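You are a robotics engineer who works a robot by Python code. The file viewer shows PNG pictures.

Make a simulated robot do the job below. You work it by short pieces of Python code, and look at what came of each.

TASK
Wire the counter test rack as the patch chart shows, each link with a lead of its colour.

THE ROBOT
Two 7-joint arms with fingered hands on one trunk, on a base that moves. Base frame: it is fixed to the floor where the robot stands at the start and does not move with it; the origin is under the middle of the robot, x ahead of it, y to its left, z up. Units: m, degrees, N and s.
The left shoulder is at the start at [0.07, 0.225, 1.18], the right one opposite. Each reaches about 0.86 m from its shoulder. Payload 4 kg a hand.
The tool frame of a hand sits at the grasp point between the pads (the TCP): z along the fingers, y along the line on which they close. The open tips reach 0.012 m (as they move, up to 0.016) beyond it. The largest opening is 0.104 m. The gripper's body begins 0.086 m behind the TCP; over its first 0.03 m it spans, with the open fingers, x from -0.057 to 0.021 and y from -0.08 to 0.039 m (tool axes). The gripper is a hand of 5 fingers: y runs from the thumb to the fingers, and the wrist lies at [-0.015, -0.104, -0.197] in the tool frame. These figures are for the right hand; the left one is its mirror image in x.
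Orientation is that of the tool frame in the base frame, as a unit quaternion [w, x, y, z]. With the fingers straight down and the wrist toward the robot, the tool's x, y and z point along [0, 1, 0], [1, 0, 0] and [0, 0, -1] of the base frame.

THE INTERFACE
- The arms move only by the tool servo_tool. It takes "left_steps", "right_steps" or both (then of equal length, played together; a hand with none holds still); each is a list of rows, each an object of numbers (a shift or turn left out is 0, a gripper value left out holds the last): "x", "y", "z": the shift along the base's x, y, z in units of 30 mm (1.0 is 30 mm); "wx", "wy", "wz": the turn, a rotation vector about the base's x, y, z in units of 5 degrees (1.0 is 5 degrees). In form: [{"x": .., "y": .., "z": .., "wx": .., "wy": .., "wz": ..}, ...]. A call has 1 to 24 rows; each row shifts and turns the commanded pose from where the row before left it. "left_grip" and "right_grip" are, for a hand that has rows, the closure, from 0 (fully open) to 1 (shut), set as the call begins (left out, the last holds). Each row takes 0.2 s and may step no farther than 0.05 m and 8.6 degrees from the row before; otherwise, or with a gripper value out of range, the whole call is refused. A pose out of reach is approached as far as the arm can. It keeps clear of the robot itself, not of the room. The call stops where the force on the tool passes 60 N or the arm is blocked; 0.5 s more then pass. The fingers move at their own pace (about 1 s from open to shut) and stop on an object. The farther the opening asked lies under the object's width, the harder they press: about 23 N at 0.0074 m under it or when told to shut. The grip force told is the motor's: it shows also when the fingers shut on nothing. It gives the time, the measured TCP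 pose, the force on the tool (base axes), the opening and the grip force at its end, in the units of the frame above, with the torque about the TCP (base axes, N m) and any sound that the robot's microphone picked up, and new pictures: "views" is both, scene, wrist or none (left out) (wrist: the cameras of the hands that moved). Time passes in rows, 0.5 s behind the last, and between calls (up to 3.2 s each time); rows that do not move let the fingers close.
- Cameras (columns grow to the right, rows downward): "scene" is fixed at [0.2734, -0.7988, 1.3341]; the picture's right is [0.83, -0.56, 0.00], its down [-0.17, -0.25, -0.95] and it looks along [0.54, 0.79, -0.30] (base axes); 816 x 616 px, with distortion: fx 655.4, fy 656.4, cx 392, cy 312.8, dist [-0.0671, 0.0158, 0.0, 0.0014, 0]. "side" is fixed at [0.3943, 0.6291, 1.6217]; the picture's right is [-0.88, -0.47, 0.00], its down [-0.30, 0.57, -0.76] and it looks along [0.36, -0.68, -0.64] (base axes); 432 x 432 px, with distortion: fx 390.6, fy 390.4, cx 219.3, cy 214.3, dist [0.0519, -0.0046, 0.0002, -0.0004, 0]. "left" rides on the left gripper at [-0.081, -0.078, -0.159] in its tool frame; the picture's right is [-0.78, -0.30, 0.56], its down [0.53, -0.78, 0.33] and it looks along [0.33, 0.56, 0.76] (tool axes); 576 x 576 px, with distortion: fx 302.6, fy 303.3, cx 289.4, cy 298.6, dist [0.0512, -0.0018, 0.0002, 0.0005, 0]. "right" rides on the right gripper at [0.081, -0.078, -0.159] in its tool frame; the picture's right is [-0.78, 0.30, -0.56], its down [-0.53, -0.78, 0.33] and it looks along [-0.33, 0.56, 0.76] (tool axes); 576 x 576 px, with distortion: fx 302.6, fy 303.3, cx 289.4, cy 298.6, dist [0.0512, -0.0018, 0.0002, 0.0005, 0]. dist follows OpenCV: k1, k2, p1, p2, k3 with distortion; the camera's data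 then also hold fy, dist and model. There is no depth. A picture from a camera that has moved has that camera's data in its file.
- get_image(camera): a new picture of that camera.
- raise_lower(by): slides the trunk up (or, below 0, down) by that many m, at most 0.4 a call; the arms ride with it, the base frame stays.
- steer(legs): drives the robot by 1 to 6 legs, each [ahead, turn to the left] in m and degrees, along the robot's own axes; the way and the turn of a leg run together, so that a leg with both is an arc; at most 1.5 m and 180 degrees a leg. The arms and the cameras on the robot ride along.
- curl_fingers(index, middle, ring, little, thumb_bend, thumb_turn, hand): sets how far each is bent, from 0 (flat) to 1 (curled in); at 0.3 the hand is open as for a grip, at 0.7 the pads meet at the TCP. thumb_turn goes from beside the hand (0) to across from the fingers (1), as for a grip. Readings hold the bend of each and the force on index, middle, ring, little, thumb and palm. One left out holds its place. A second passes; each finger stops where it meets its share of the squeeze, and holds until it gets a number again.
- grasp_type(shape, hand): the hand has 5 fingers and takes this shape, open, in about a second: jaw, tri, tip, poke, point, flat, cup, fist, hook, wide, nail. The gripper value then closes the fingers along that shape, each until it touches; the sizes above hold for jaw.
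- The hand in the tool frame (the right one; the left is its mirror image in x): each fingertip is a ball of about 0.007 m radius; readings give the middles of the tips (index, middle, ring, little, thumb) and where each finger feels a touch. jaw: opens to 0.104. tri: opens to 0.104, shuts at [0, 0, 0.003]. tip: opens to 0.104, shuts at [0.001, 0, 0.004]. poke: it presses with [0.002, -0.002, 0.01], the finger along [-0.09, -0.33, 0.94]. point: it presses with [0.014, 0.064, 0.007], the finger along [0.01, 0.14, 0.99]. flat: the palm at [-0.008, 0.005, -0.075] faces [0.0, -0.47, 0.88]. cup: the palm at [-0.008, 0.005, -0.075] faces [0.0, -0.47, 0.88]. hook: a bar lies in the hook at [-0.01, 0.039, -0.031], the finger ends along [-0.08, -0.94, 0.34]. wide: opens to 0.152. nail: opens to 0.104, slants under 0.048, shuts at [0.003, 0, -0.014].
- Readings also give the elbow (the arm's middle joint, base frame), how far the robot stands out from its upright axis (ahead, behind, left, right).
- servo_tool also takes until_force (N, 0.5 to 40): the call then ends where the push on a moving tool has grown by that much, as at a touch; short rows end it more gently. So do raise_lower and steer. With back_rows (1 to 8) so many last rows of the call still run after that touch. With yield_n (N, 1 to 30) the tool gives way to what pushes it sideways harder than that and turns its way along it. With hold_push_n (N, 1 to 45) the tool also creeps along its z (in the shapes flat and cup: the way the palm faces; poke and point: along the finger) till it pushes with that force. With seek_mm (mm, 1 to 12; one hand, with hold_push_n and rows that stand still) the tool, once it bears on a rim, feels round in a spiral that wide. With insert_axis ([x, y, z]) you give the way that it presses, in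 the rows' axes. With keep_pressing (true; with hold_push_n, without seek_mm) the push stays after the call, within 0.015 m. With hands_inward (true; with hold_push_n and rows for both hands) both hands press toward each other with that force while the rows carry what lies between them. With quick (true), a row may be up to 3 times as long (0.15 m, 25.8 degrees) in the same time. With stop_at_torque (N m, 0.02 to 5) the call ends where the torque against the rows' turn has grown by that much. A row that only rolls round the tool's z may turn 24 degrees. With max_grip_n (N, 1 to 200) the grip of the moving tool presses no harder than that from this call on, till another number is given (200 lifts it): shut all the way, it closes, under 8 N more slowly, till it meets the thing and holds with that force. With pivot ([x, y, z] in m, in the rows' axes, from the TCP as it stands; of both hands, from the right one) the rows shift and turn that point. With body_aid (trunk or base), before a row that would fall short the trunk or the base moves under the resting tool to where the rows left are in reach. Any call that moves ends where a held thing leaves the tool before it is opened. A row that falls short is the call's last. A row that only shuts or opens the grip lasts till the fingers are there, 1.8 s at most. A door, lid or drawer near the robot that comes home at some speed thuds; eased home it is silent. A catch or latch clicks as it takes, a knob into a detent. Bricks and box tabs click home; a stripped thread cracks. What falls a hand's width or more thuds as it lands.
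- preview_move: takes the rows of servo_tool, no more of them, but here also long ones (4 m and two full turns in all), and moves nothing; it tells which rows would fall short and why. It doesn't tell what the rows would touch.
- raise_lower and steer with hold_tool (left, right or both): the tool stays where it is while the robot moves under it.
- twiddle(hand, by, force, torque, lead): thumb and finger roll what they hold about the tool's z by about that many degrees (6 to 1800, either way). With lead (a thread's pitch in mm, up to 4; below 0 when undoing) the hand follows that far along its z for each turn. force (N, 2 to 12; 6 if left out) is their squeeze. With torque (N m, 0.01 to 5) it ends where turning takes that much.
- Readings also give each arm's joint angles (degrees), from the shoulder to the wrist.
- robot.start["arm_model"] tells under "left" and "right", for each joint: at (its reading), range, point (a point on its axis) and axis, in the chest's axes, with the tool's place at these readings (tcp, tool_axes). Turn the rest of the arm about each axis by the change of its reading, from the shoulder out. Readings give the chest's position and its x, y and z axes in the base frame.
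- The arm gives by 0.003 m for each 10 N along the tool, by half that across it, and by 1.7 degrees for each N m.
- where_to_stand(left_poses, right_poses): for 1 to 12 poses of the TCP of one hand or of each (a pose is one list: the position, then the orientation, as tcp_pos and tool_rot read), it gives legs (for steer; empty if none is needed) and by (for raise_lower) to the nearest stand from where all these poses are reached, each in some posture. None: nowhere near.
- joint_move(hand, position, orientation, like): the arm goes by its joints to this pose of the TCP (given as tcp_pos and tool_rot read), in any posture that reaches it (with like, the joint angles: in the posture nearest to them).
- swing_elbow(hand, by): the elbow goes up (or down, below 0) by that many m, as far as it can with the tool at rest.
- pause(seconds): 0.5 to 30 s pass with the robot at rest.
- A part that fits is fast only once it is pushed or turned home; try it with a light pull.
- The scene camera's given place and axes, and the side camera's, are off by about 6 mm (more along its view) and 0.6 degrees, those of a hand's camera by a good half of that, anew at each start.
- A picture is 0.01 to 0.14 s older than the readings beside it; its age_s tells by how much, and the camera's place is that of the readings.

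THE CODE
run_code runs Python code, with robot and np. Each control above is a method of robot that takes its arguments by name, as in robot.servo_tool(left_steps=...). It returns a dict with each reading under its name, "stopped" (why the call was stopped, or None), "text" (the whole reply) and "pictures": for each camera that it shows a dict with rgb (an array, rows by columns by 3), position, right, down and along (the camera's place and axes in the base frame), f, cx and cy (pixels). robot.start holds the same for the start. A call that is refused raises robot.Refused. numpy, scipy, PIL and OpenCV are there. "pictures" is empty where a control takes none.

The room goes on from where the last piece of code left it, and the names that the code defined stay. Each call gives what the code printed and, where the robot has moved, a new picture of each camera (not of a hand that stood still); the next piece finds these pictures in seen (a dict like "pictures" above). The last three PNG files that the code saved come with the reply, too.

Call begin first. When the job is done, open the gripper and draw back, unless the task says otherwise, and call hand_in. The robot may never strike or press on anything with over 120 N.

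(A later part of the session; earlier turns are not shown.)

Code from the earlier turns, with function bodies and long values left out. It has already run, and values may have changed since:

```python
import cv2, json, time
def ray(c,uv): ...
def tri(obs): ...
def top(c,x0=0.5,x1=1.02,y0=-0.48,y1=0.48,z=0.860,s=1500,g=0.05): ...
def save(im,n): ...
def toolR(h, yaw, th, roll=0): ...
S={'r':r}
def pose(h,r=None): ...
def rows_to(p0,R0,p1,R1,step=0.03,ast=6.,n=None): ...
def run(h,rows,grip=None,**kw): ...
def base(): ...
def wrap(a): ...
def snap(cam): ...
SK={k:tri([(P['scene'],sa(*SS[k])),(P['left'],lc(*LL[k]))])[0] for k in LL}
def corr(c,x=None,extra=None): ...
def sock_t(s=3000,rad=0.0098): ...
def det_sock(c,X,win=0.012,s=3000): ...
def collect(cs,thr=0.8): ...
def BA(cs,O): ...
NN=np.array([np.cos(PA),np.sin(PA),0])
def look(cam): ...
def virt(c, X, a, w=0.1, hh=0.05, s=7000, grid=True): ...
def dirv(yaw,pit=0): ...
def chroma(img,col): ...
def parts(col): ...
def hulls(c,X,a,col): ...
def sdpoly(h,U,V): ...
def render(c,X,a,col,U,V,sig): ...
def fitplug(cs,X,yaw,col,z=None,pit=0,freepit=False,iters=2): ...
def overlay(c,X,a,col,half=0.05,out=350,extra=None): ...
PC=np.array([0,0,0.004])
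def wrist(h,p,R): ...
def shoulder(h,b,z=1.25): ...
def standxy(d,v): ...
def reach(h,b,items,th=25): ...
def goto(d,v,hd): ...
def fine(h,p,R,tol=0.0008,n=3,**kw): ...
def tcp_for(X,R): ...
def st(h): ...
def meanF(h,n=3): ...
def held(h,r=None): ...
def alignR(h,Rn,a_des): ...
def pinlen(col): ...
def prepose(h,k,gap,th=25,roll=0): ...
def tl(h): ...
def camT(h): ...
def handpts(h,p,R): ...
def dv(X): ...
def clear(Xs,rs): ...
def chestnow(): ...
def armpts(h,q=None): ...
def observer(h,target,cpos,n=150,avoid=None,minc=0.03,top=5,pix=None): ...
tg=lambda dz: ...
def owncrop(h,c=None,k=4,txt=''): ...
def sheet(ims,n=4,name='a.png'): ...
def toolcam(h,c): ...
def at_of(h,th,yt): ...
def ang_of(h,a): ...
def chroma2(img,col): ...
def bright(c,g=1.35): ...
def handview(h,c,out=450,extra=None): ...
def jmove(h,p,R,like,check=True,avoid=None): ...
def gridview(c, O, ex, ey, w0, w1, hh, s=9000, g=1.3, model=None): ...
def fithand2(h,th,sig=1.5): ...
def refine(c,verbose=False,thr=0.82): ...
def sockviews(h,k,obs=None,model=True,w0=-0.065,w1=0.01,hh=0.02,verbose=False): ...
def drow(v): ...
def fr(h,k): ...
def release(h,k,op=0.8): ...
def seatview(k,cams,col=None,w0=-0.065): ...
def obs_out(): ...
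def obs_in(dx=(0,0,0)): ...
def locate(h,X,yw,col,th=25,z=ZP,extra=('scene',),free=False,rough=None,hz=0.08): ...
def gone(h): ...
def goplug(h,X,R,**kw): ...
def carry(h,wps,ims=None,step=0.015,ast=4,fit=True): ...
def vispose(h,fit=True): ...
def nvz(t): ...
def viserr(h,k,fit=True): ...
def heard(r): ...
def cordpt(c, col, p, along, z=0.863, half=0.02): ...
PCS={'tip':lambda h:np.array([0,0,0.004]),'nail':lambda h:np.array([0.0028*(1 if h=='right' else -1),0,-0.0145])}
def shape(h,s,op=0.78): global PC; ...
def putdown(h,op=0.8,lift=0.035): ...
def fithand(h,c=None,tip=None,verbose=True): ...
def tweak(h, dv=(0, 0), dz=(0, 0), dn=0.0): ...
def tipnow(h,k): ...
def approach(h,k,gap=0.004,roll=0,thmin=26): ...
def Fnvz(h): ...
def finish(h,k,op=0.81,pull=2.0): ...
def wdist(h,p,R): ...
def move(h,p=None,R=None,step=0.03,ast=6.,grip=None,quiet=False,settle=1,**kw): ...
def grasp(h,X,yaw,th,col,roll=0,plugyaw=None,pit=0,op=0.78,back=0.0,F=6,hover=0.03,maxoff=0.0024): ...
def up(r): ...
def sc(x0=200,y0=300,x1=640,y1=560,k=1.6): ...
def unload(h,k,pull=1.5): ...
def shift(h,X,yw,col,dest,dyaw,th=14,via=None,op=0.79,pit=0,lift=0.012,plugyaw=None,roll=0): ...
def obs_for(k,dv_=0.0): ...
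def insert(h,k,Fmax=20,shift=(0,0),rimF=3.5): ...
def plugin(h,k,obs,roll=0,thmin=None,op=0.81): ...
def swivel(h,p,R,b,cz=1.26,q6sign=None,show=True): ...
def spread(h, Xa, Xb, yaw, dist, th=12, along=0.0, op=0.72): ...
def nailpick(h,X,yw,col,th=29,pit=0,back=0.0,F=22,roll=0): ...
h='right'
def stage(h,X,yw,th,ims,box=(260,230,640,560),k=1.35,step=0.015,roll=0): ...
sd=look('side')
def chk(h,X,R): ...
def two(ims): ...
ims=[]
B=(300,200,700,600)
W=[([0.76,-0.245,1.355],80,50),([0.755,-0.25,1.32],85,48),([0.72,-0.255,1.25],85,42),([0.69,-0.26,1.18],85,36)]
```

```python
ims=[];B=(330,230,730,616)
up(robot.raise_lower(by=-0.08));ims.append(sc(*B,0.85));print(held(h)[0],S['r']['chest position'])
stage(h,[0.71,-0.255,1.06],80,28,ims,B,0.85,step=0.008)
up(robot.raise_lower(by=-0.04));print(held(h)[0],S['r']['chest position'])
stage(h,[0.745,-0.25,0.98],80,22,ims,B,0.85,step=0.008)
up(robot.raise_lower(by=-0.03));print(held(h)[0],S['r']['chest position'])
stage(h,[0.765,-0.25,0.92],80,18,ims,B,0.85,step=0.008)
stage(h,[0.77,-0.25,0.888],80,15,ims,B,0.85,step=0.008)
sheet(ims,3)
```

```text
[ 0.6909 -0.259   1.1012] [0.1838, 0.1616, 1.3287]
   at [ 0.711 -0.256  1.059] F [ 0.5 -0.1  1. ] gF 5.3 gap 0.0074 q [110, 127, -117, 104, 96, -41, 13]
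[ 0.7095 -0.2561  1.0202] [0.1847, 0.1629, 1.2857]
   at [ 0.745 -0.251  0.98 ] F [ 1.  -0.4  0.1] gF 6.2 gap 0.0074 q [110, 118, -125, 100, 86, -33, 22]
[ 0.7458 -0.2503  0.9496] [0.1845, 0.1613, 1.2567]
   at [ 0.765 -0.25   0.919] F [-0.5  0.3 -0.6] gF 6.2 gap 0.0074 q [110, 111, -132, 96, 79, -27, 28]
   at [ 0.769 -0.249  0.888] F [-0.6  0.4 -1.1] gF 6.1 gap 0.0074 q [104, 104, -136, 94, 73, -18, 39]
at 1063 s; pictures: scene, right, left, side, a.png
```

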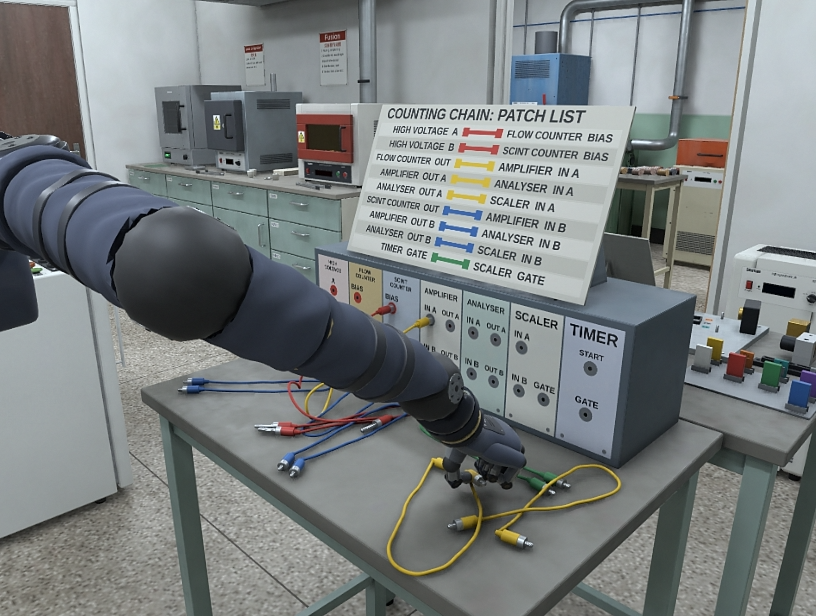

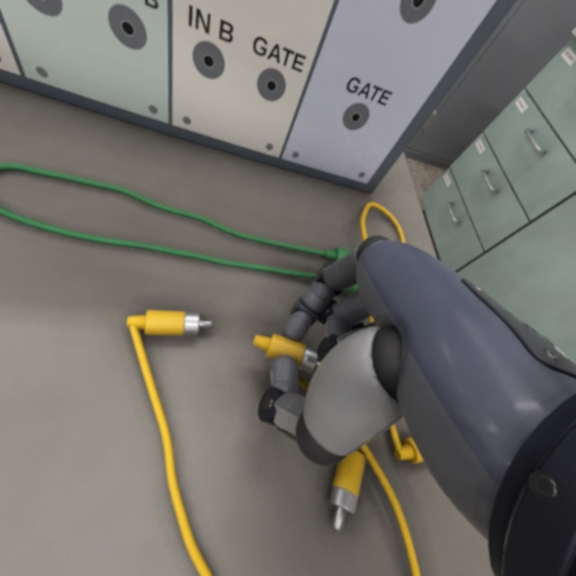

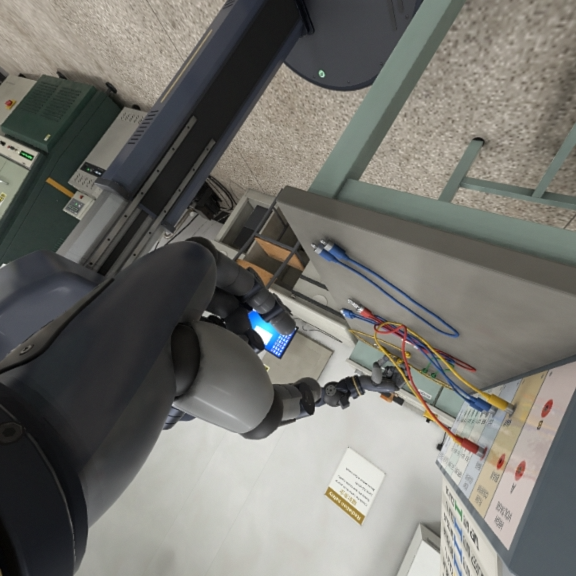

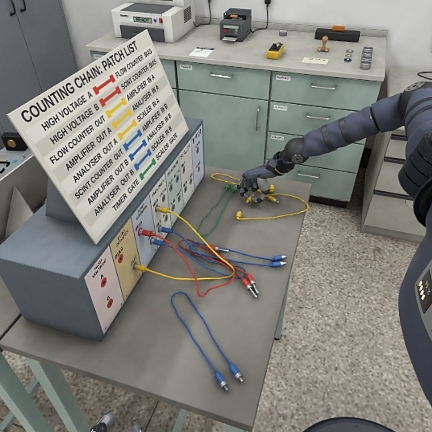

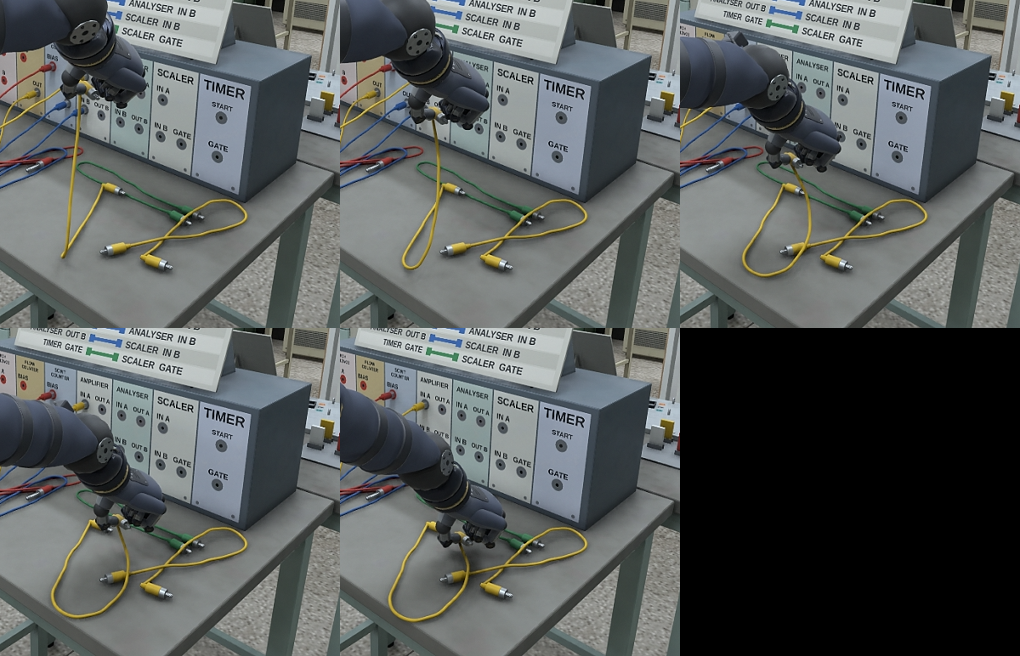

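```python
print(putdown(h,op=0.79,lift=0.045))
move(h,[0.72,-0.12,1.0],toolR(h,100,25))
c=refine(look(h));s=look('scene')
save(top(c,0.55,0.95,-0.2,0.32,z=0.865,s=1900),'a.png')
save(sc(240,330,470,490,4.4),'c.png')
```

```text
(array([ 0.7692, -0.2493,  0.8708]), np.float64(80.16627522147785))
right at [ 0.7201 -0.1216  0.9995] err 1.7mm 0.2deg F [-0.1, 0.4, -0.3] q [93, 112, -106, 115, 98, -36, 16] elb z 1.24
at 1070 s; pictures: scene, right, side, a.png, c.png
```

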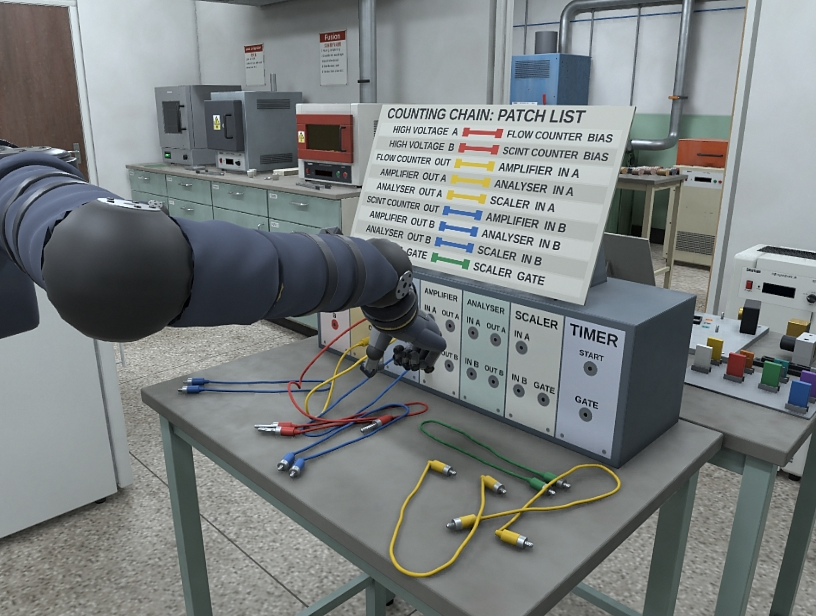

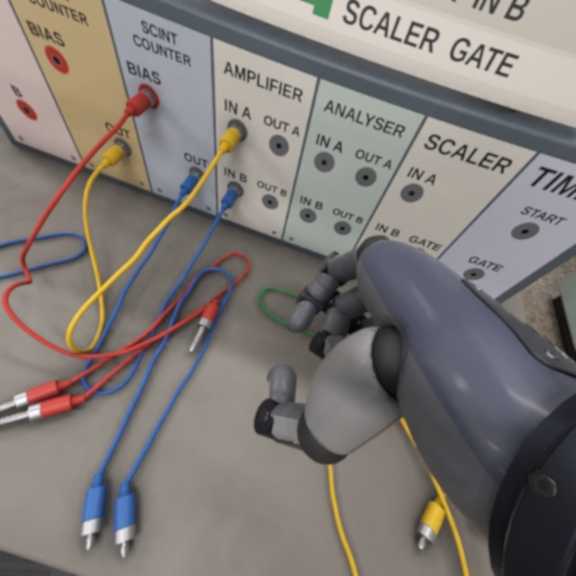

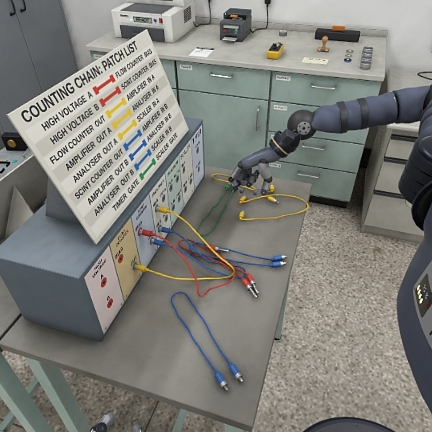

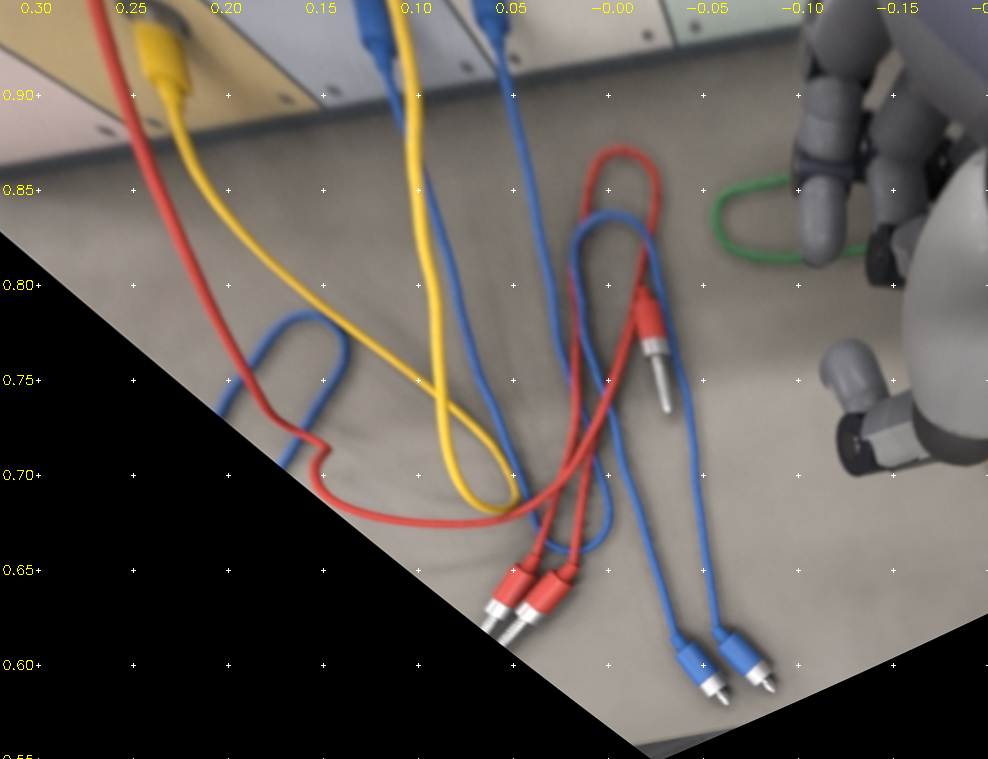

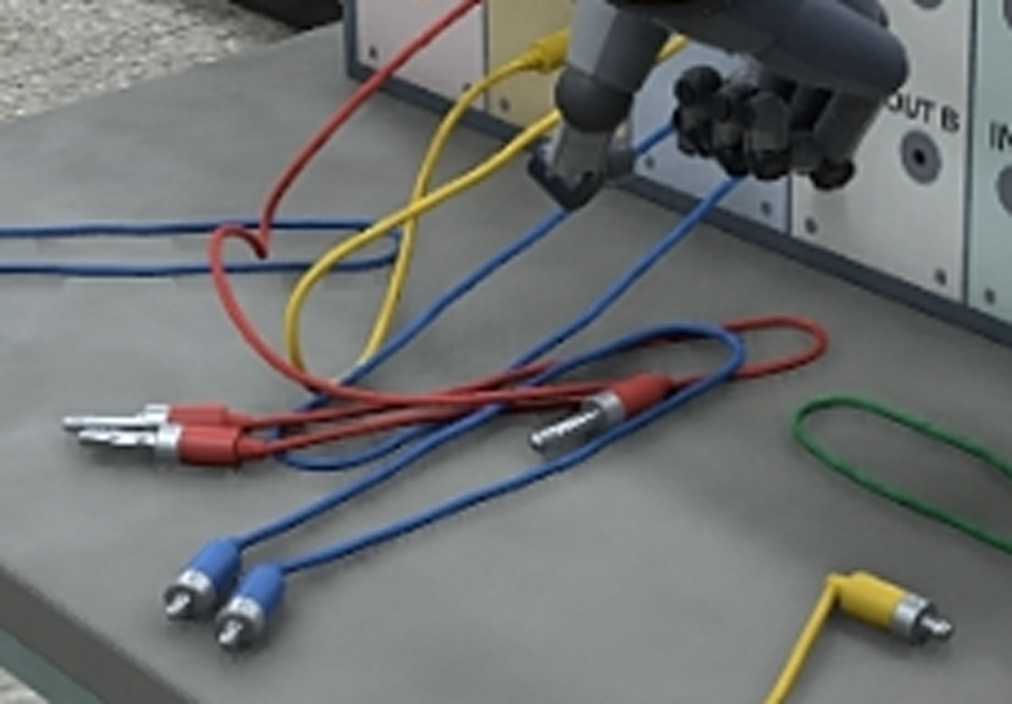

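```python
def poly3(ca,pa,cb,pb):
    pb=np.array(pb,float);t=np.linspace(0,len(pb)-1,200);B=np.c_[np.interp(t,range(len(pb)),pb[:,0]),np.interp(t,range(len(pb)),pb[:,1])];db=ray(cb,B);out=[]
    for uv in pa:
        da=np.ravel(ray(ca,np.array(uv,float)));n=np.cross(da,db);w=cb['position']-ca['position'];e=np.abs(n@w)/np.linalg.norm(n,axis=1);i=e.argmin()
        X,_=tri([(ca,uv),(cb,B[i])]);out.append(X);print(uv,np.round(X,3),'miss %.1f'%(e[i]*1e3),np.round(dv(X),3).ravel())
    return np.array(out)
move(h,[0.70,0.02,1.05],toolR(h,55,25))
c=refine(look(h));s=look('scene');sd=look('side')
save(cv2.resize(np.ascontiguousarray(sd['rgb'][210:330,130:280]),None,fx=6,fy=6,interpolation=cv2.INTER_CUBIC),'a.png')
save(cv2.resize(np.ascontiguousarray(s['rgb'][290:440,270:420]),None,fx=6,fy=6,interpolation=cv2.INTER_CUBIC),'b.png')
```

```text
Traceback (most recent call last):
  File "code107", line 7, in <module>
    move(h,[0.70,0.02,1.05],toolR(h,55,25))
    ~~~~^^^^^^^^^^^^^^^^^^^^^^^^^^^^^^^^^^^
  File "code50", line 7, in move
    if not 0.235<w<0.63: raise RuntimeError('wrist distance %.3f'%w)
                         ^^^^^^^^^^^^^^^^^^^^^^^^^^^^^^^^^^^^^^^^^^^
RuntimeError: wrist distance 0.227
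at 1070 s; pictures: none, as the robot has not moved
```

```python
b=base()
for X,yw,th in (([0.78,0.15,0.96],25,20),([0.78,0.15,0.96],40,20),([0.76,0.0,1.1],40,12),([0.76,-0.03,1.18],40,12),([0.75,0.13,1.23],45,15),([0.74,0.28,1.16],50,15),([0.66,0.25,0.95],55,15)):
    print(X,yw,th,'wd %.3f'%wdist(h,np.array(X),toolR(h,yw,th)),'clr %.3f'%clear(*handpts(h,np.array(X),toolR(h,yw,th))).min());o=swivel(h,np.array(X),toolR(h,yw,th),b,q6sign=-1,show=False)
    print('    ',[('%.2f'%e,np.round(q).astype(int).tolist()) for e,q in o if 50<q[0]<110][::2])
move(h,[0.76,0.0,1.05],toolR(h,55,15))
move(h,[0.75,0.12,1.03],toolR(h,40,18))
c=refine(look(h));s=look('scene');sd=look('side')
save(cv2.resize(np.ascontiguousarray(sd['rgb'][210:330,130:280]),None,fx=6,fy=6,interpolation=cv2.INTER_CUBIC),'a.png')
save(cv2.resize(np.ascontiguousarray(s['rgb'][290:440,270:420]),None,fx=6,fy=6,interpolation=cv2.INTER_CUBIC),'b.png')
```

```text
[0.78, 0.15, 0.96] 25 20 wd 0.415 clr 0.086
     [('1.16', [68, 39, -84, 106, 38, -113, 155]), ('1.17', [69, 39, -85, 106, 39, -112, 155]), ('1.28', [96, 34, -120, 106, 60, -94, 171])]
[0.78, 0.15, 0.96] 40 20 wd 0.389 clr 0.084
     [('1.19', [74, 45, -93, 112, 37, -100, 147]), ('1.31', [103, 36, -129, 112, 53, -83, 164])]
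[0.76, 0.0, 1.1] 40 12 wd 0.325 clr 0.135
     [('1.23', [72, 69, -64, 126, 52, -113, 120])]
[0.76, -0.03, 1.18] 40 12 wd 0.340 clr 0.176
     []
[0.75, 0.13, 1.23] 45 15 wd 0.384 clr 0.185
     []
[0.74, 0.28, 1.16] 50 15 wd 0.437 clr 0.135
     [('1.32', [102, 24, -89, 102, 66, -112, 138]), ('1.36', [109, 24, -97, 102, 72, -106, 140])]
[0.66, 0.25, 0.95] 55 15 wd 0.361 clr 0.076
     [('1.15', [69, 27, -92, 118, 36, -113, 147]), ('1.20', [80, 26, -104, 118, 45, -106, 156])]
right at [0.7608 0.003  1.0502] err 3.1mm 0.4deg F [0.4, 0.7, 0.1] q [93, 78, -96, 131, 49, -88, 116] elb z 1.25
right at [0.7503 0.1195 1.0296] err 0.7mm 0.4deg F [0.3, -0.3, -0.1] q [91, 50, -98, 123, 52, -105, 149] elb z 1.25
at 1074 s; pictures: scene, right, side, a.png, b.png
```

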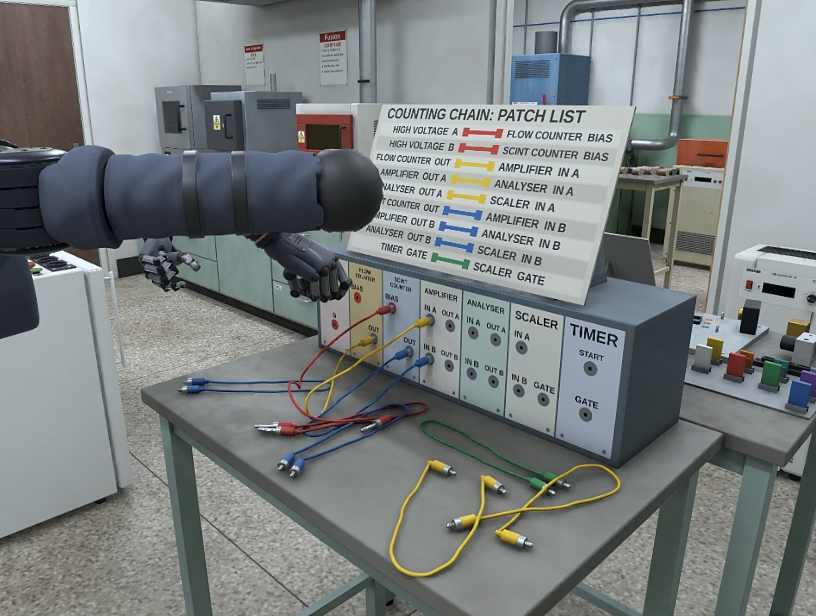

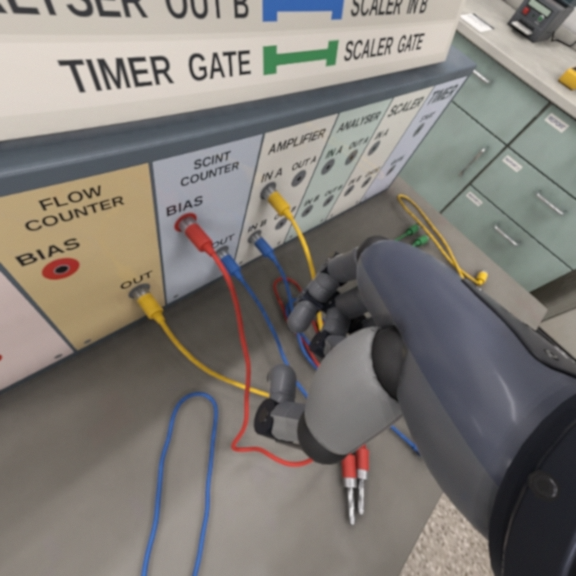

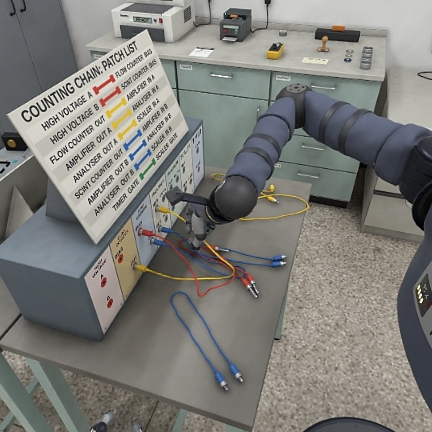

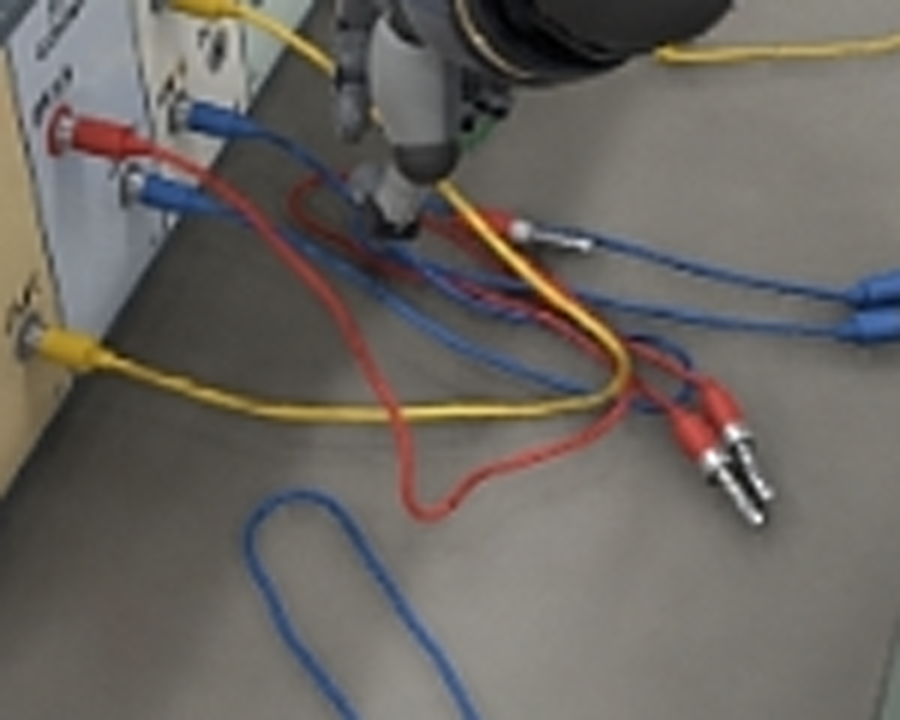

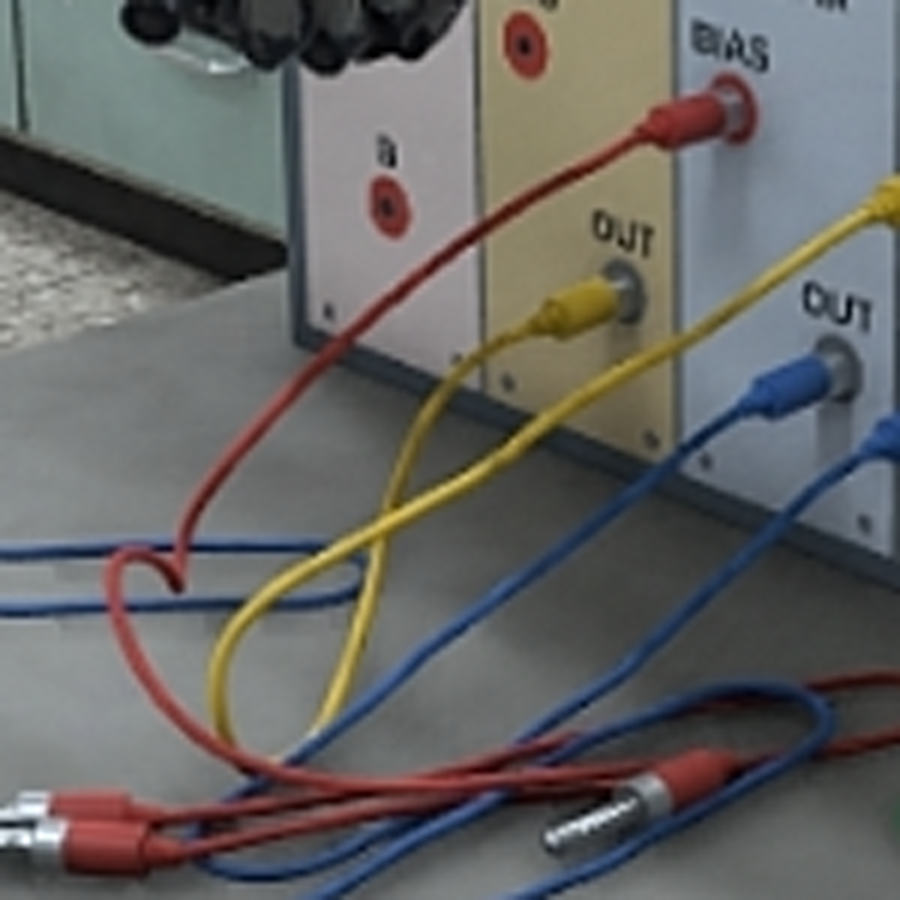

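```python
pb=np.array([(640,135),(540,190),(450,255),(350,335),(270,420),(205,495),(182,550),(178,585)])/6+[270,290]
C=poly3(c,[(229,280),(235,300),(240,320),(244,340),(247,360),(248,380),(247,400)],s,pb)
```

```text
(229, 280) [0.832 0.109 0.989] miss 0.1 [0.062 0.136]
(235, 300) [0.816 0.11  0.983] miss 0.5 [0.077 0.14 ]
(240, 320) [0.801 0.112 0.975] miss 0.5 [0.091 0.145]
(244, 340) [0.787 0.114 0.966] miss 0.0 [0.105 0.149]
(247, 360) [0.772 0.117 0.957] miss 0.4 [0.119 0.155]
(248, 380) [0.759 0.121 0.946] miss 0.3 [0.131 0.161]
(247, 400) [0.746 0.126 0.932] miss 0.2 [0.143 0.168]
at 1074 s; pictures: none, as the robot has not moved
```

```python
RING=np.array([0.002,0,-0.029])
def ringto(h,X,yw,th,**kw):
    R=toolR(h,yw,th);return move(h,np.array(X)-R@(RING*[1 if h=='right' else -1,1,1]),R,**kw)
X=np.array([0.778,0.116,0.961]);R=toolR(h,30,24)
ringto(h,X-R[:,2]*0.045,30,24,grip=0.62,max_grip_n=6)
ringto(h,X,30,24,step=0.01,until_force=4);ims=[snap(h)['rgb'][200:460,160:420]]
run(h,[{}]*5,grip=1.0,max_grip_n=10);tl(h);ims.append(snap(h)['rgb'][200:460,160:420])
sheet([cv2.resize(np.ascontiguousarray(i),None,fx=2,fy=2,interpolation=cv2.INTER_CUBIC) for i in ims],2)
```

```text
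right at [0.7722 0.1097 0.9735] err 2.9mm 0.4deg F [0.1, -0.5, -0.3] q [82, 49, -100, 118, 42, -104, 161] elb z 1.22
right at [0.7856 0.1217 0.9343] err 1.4mm 0.3deg F [0.3, 0.0, 0.0] q [79, 45, -102, 111, 39, -100, 162] elb z 1.20
t 1079.7 gap 0.2 gF 10.8 ff [0.0, 0.0, 0.0, 0.1, 0.0] F [-0.05, -0.02, -0.11] tips [5.8, 4.3, -13.1] [2.3, -6.7, -14.3] touch ['--', '--']
at 1081 s; pictures: scene, right, side, a.png
```

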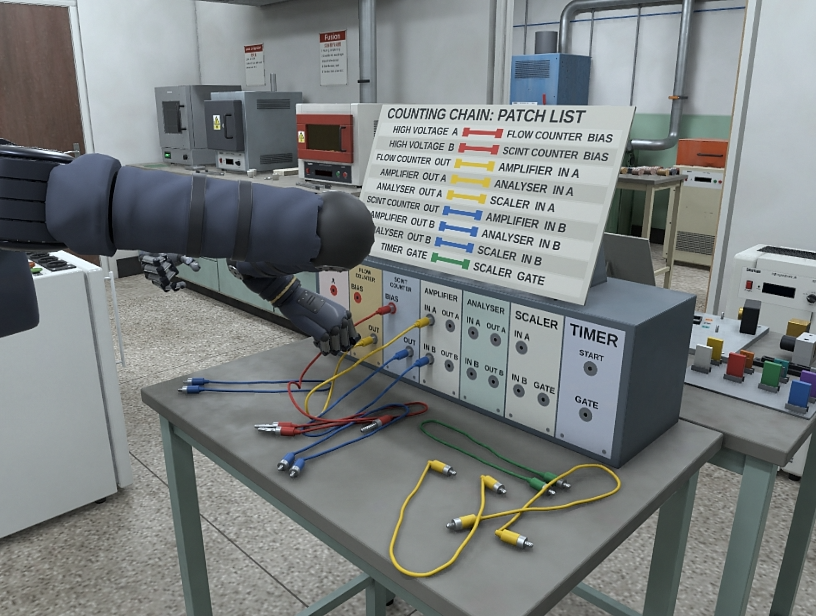

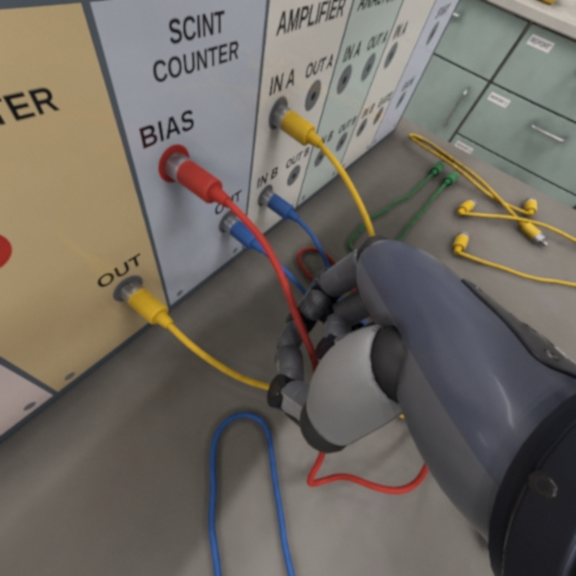

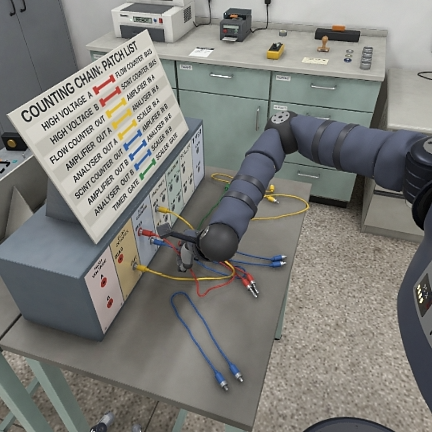

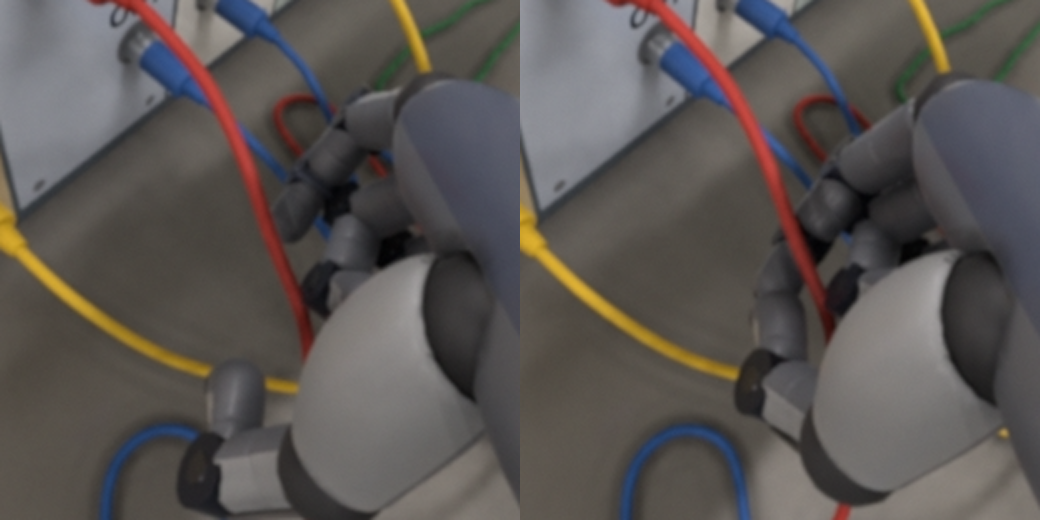

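```python
ims=[];B=(240,200,520,500)
for X,yw,th in (([0.735,0.105,0.995],36,19),([0.725,0.06,1.03],40,14),([0.735,0.02,1.06],42,14)):
    r=ringto(h,X,yw,th,step=0.01,until_force=5);ims.append(sc(*B,1.2))
for i in range(3):
    r=up(robot.raise_lower(by=0.05));print(r['right_force']);ims.append(sc(*B,1.2))
sheet(ims,3)
```

```text
right at [0.7446 0.1087 0.9658] err 3.7mm 0.3deg F [-0.9, -0.1, 0.0] q [82, 50, -102, 122, 44, -103, 157] elb z 1.22
right at [0.7277 0.0654 1.0016] err 2.5mm 0.3deg F [0.8, -0.2, 0.5] q [88, 59, -101, 129, 49, -104, 147] elb z 1.24
right at [0.7367 0.0227 1.0332] err 2.8mm 0.5deg F [-0.2, 0.4, -0.7] q [91, 69, -98, 132, 50, -101, 136] elb z 1.26
[-0.8, 0.2, -0.4]
[11.0, 7.5, -14.7]
[19.5, 13.4, -38.4]
at 1100 s; pictures: scene, right, left, side, a.png
```

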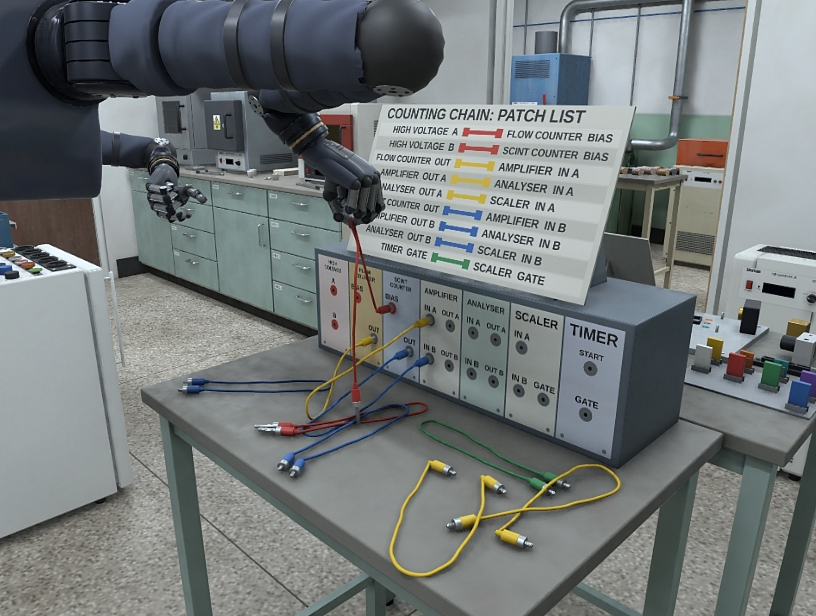

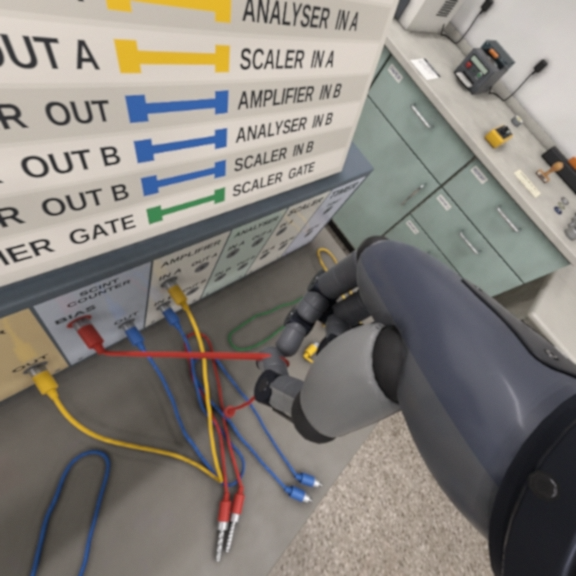

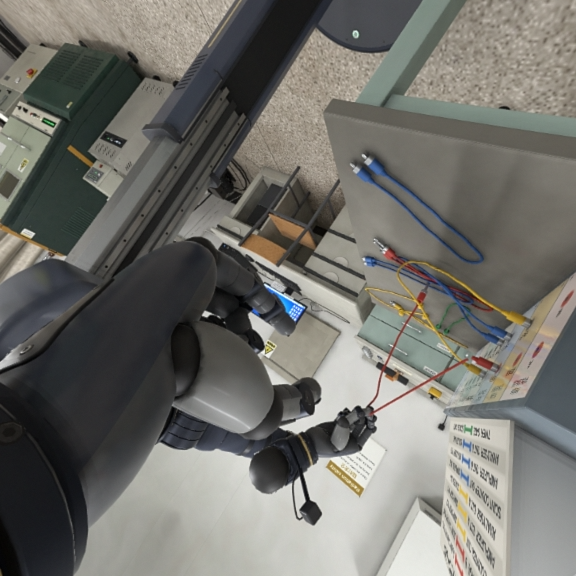

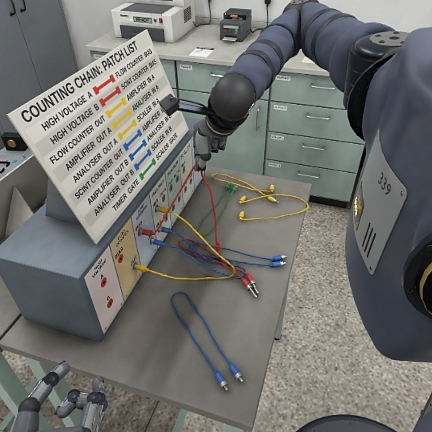

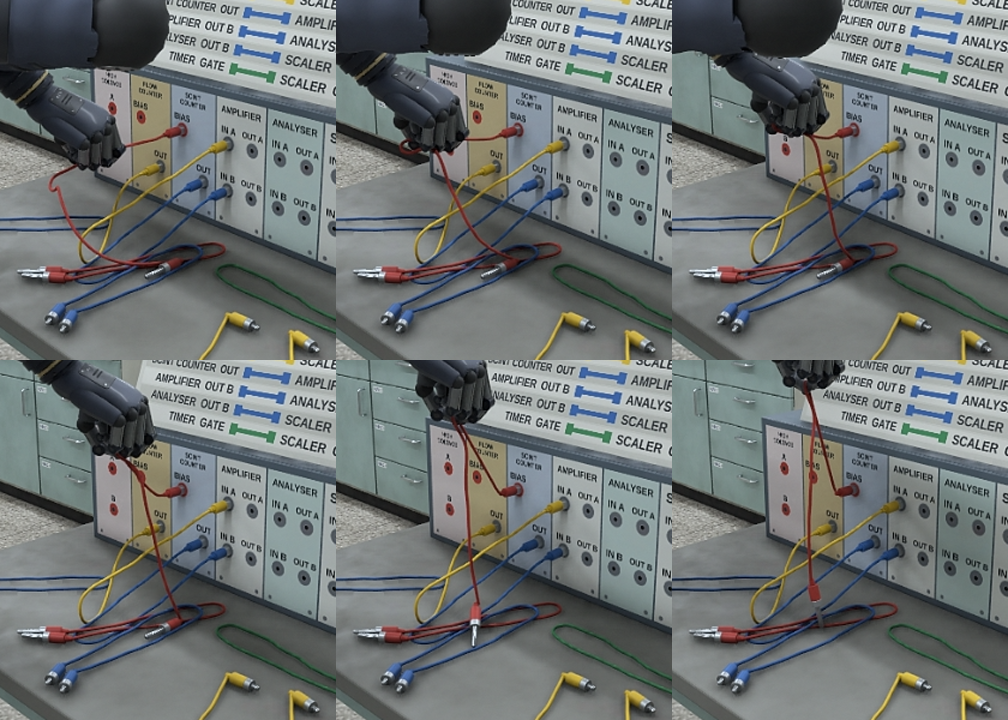

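```python
print(base(),S['r']['chest position'],pose(h)[0],S['r']['right_force'])
p,R=pose(h);u=SK['SB']-NN*0.035-p;u/=np.linalg.norm(u)
for i in range(4):
    r=run(h,[drow(u*0.006)]*2+[{},{}]);F=np.array(r.get('right_mean force',r['right_force']));print(F,base(),pose(h)[0])
    if np.linalg.norm(F)<1.5: break
tl(h);print(S['r']['text'][-900:])
sheet(seatview('SB',['right','left'],w0=-0.085),1)
```

```text
[ 0.182   0.1616 22.6   ] [0.2341, 0.1792, 1.4085] [0.7626 0.0336 1.1604] [19.5, 13.4, -38.4]
[ 21.39  12.92 -32.03] [ 0.1819  0.1616 22.6   ] [0.7456 0.0374 1.1582]
[ 20.08  10.39 -25.09] [ 0.1817  0.1615 22.6   ] [0.7534 0.0369 1.1519]
[ 5.25  3.43 -4.11] [ 0.1818  0.1615 22.6   ] [0.7569 0.0385 1.1488]
[0.8  0.76 0.11] [ 0.1819  0.1616 22.6   ] [0.7595 0.0415 1.144 ]
t 1110.1 gap 0.2 gF 10.0 ff [0.0, 0.0, 0.0, 0.1, 0.0] F [0.8, 0.76, 0.11] tips [4.9, -0.9, -15.8] [11.7, -3.5, -13.4] touch ['--', '--']
ight_tool_rot: [-0.043, 0.926, 0.358, 0.109]
right_force: [1.4, 1.3, 0.8]
right_mean force: [0.8, 0.76, 0.11]
right_torque: [-0.09, 0.02, -0.02]
right_finger_gap: 0.0002
right_finger_force: 10.0
right_shape: nail
right_bend: [0.78, 1.0, 1.0, 1.0, 0.59, 1.0]
right_finger forces: [0.0, 0.0, 0.0, 0.1, 0.0, 0.1]
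right_fingertips: [[0.0049, -0.0009, -0.0158], [-0.0082, -0.0016, -0.0588], [-0.0251, -0.0051, -0.0656], [-0.0369, -0.0056, -0.0713], [0.0117, -0.0035, -0.0134]]
right_joint angles: [87.6, 63.5, -101.3, 124.9, 46.3, -97.1, 138.0]
right_elbow: [0.5972, -0.2201, 1.3919]
right joints allow a turn about the tool's z of: [50.0, -90.0]
trunk travel left (down, up): [-0.899, 0.041]
robot x, y, heading: [0.1819, 0.1616, 22.6]
stands out: [0.672, 0.27, 0.478, 0.581]
chest position: [0.1851, 0.1607, 1.4036]
chest axes: [[0.9247, 0.3808, -0.001], [-0.3808, 0.9247, 0.0003], [0.001, 0.0001, 1.0]]
at 1110 s; pictures: scene, right, left, side, a.png
```

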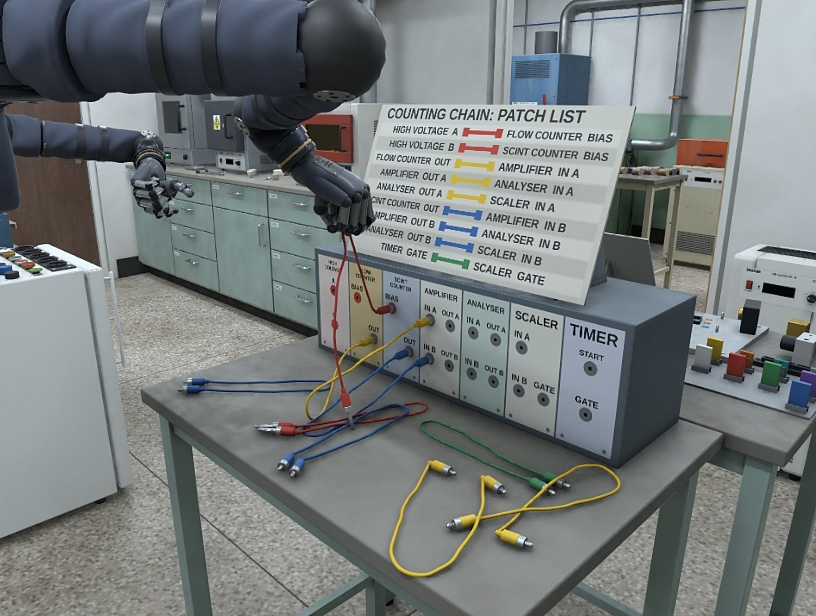

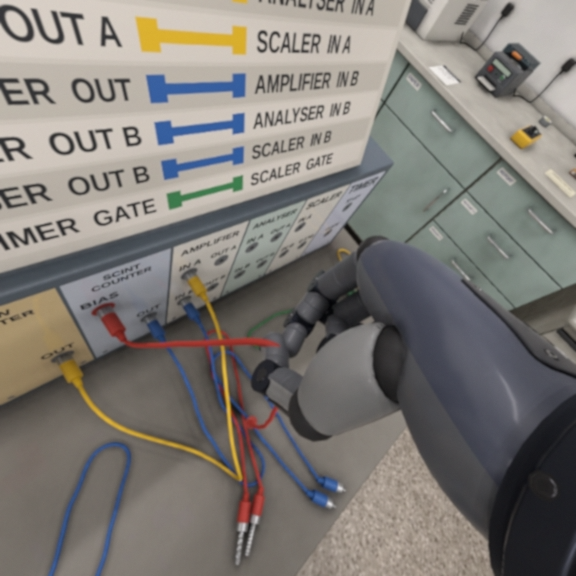

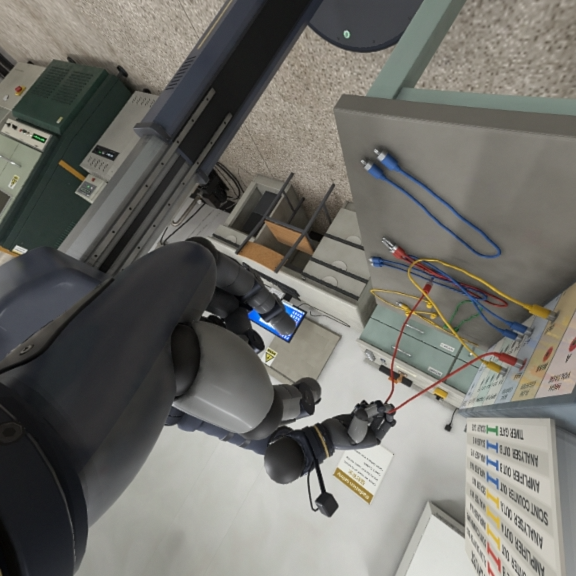

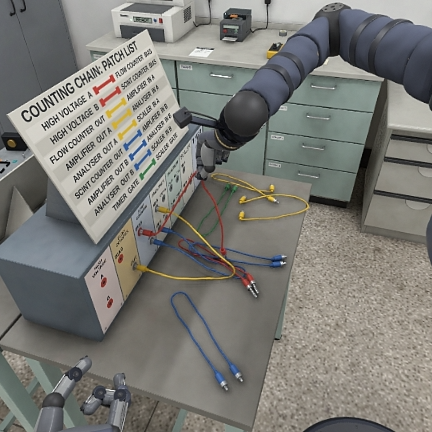

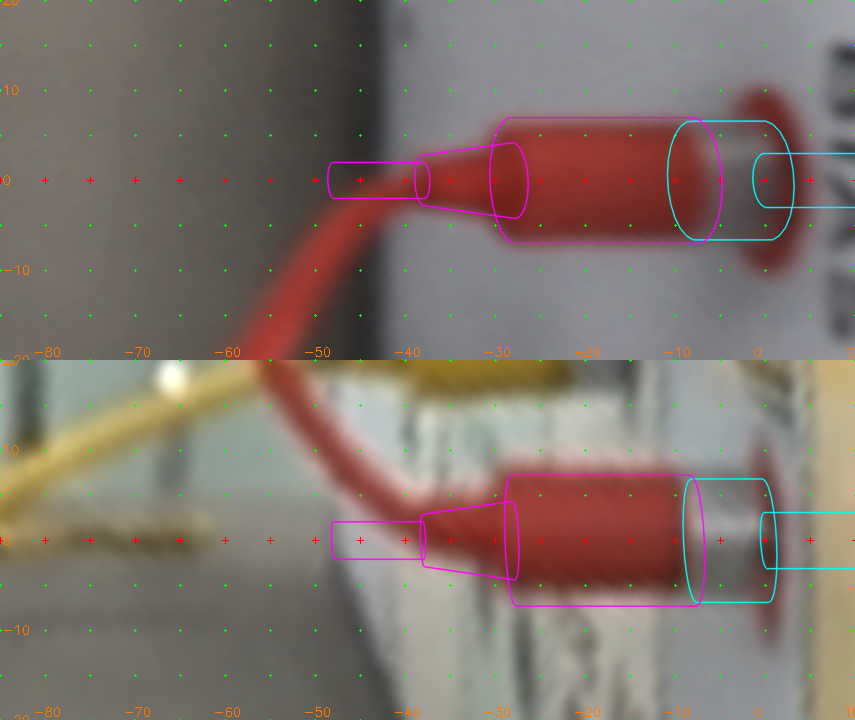

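```python
def trunk(by,F=5):
    r=up(robot.raise_lower(by=by,until_force=F))
    if r['stopped']: print('trunk stop:',r['stopped'],r['left_force'],r['right_force'])
    return r
TS_=SK['SB']-NN*0.04
def pinchto(h,X,yw,th,**kw):
    R=toolR(h,yw,th);print('dist %.3f'%np.linalg.norm(np.array(X)-TS_),end=' ');return move(h,np.array(X)-R@PCS['nail'](h),R,**kw)
p,R=pose(h);print(p+R@PC,np.linalg.norm(p+R@PC-TS_))
ims=[];B=(240,200,520,500)
pinchto(h,[0.74,0.075,1.125],42,14,step=0.008,until_force=3);ims.append(sc(*B,1.2))
r=trunk(-0.07);ims.append(sc(*B,1.2))
pinchto(h,[0.70,0.10,1.03],45,14,step=0.008,until_force=3);ims.append(sc(*B,1.2))
r=trunk(-0.07);ims.append(sc(*B,1.2))
sheet(ims,2);print(S['r']['chest position'])
```

```text
[0.759  0.041  1.1588] 0.20187015243298664
dist 0.176 right at [0.7385 0.0778 1.1106] err 3.1mm 0.4deg F [0.3, 1.0, 0.0] q [81, 56, -102, 124, 42, -99, 147] elb z 1.37
dist 0.158 right at [0.7    0.101  1.0151] err 0.7mm 0.3deg F [0.4, -0.6, 0.6] q [77, 51, -104, 127, 38, -102, 153] elb z 1.28
[0.1847, 0.162, 1.2717]
at 1126 s; pictures: scene, right, left, side, a.png
```

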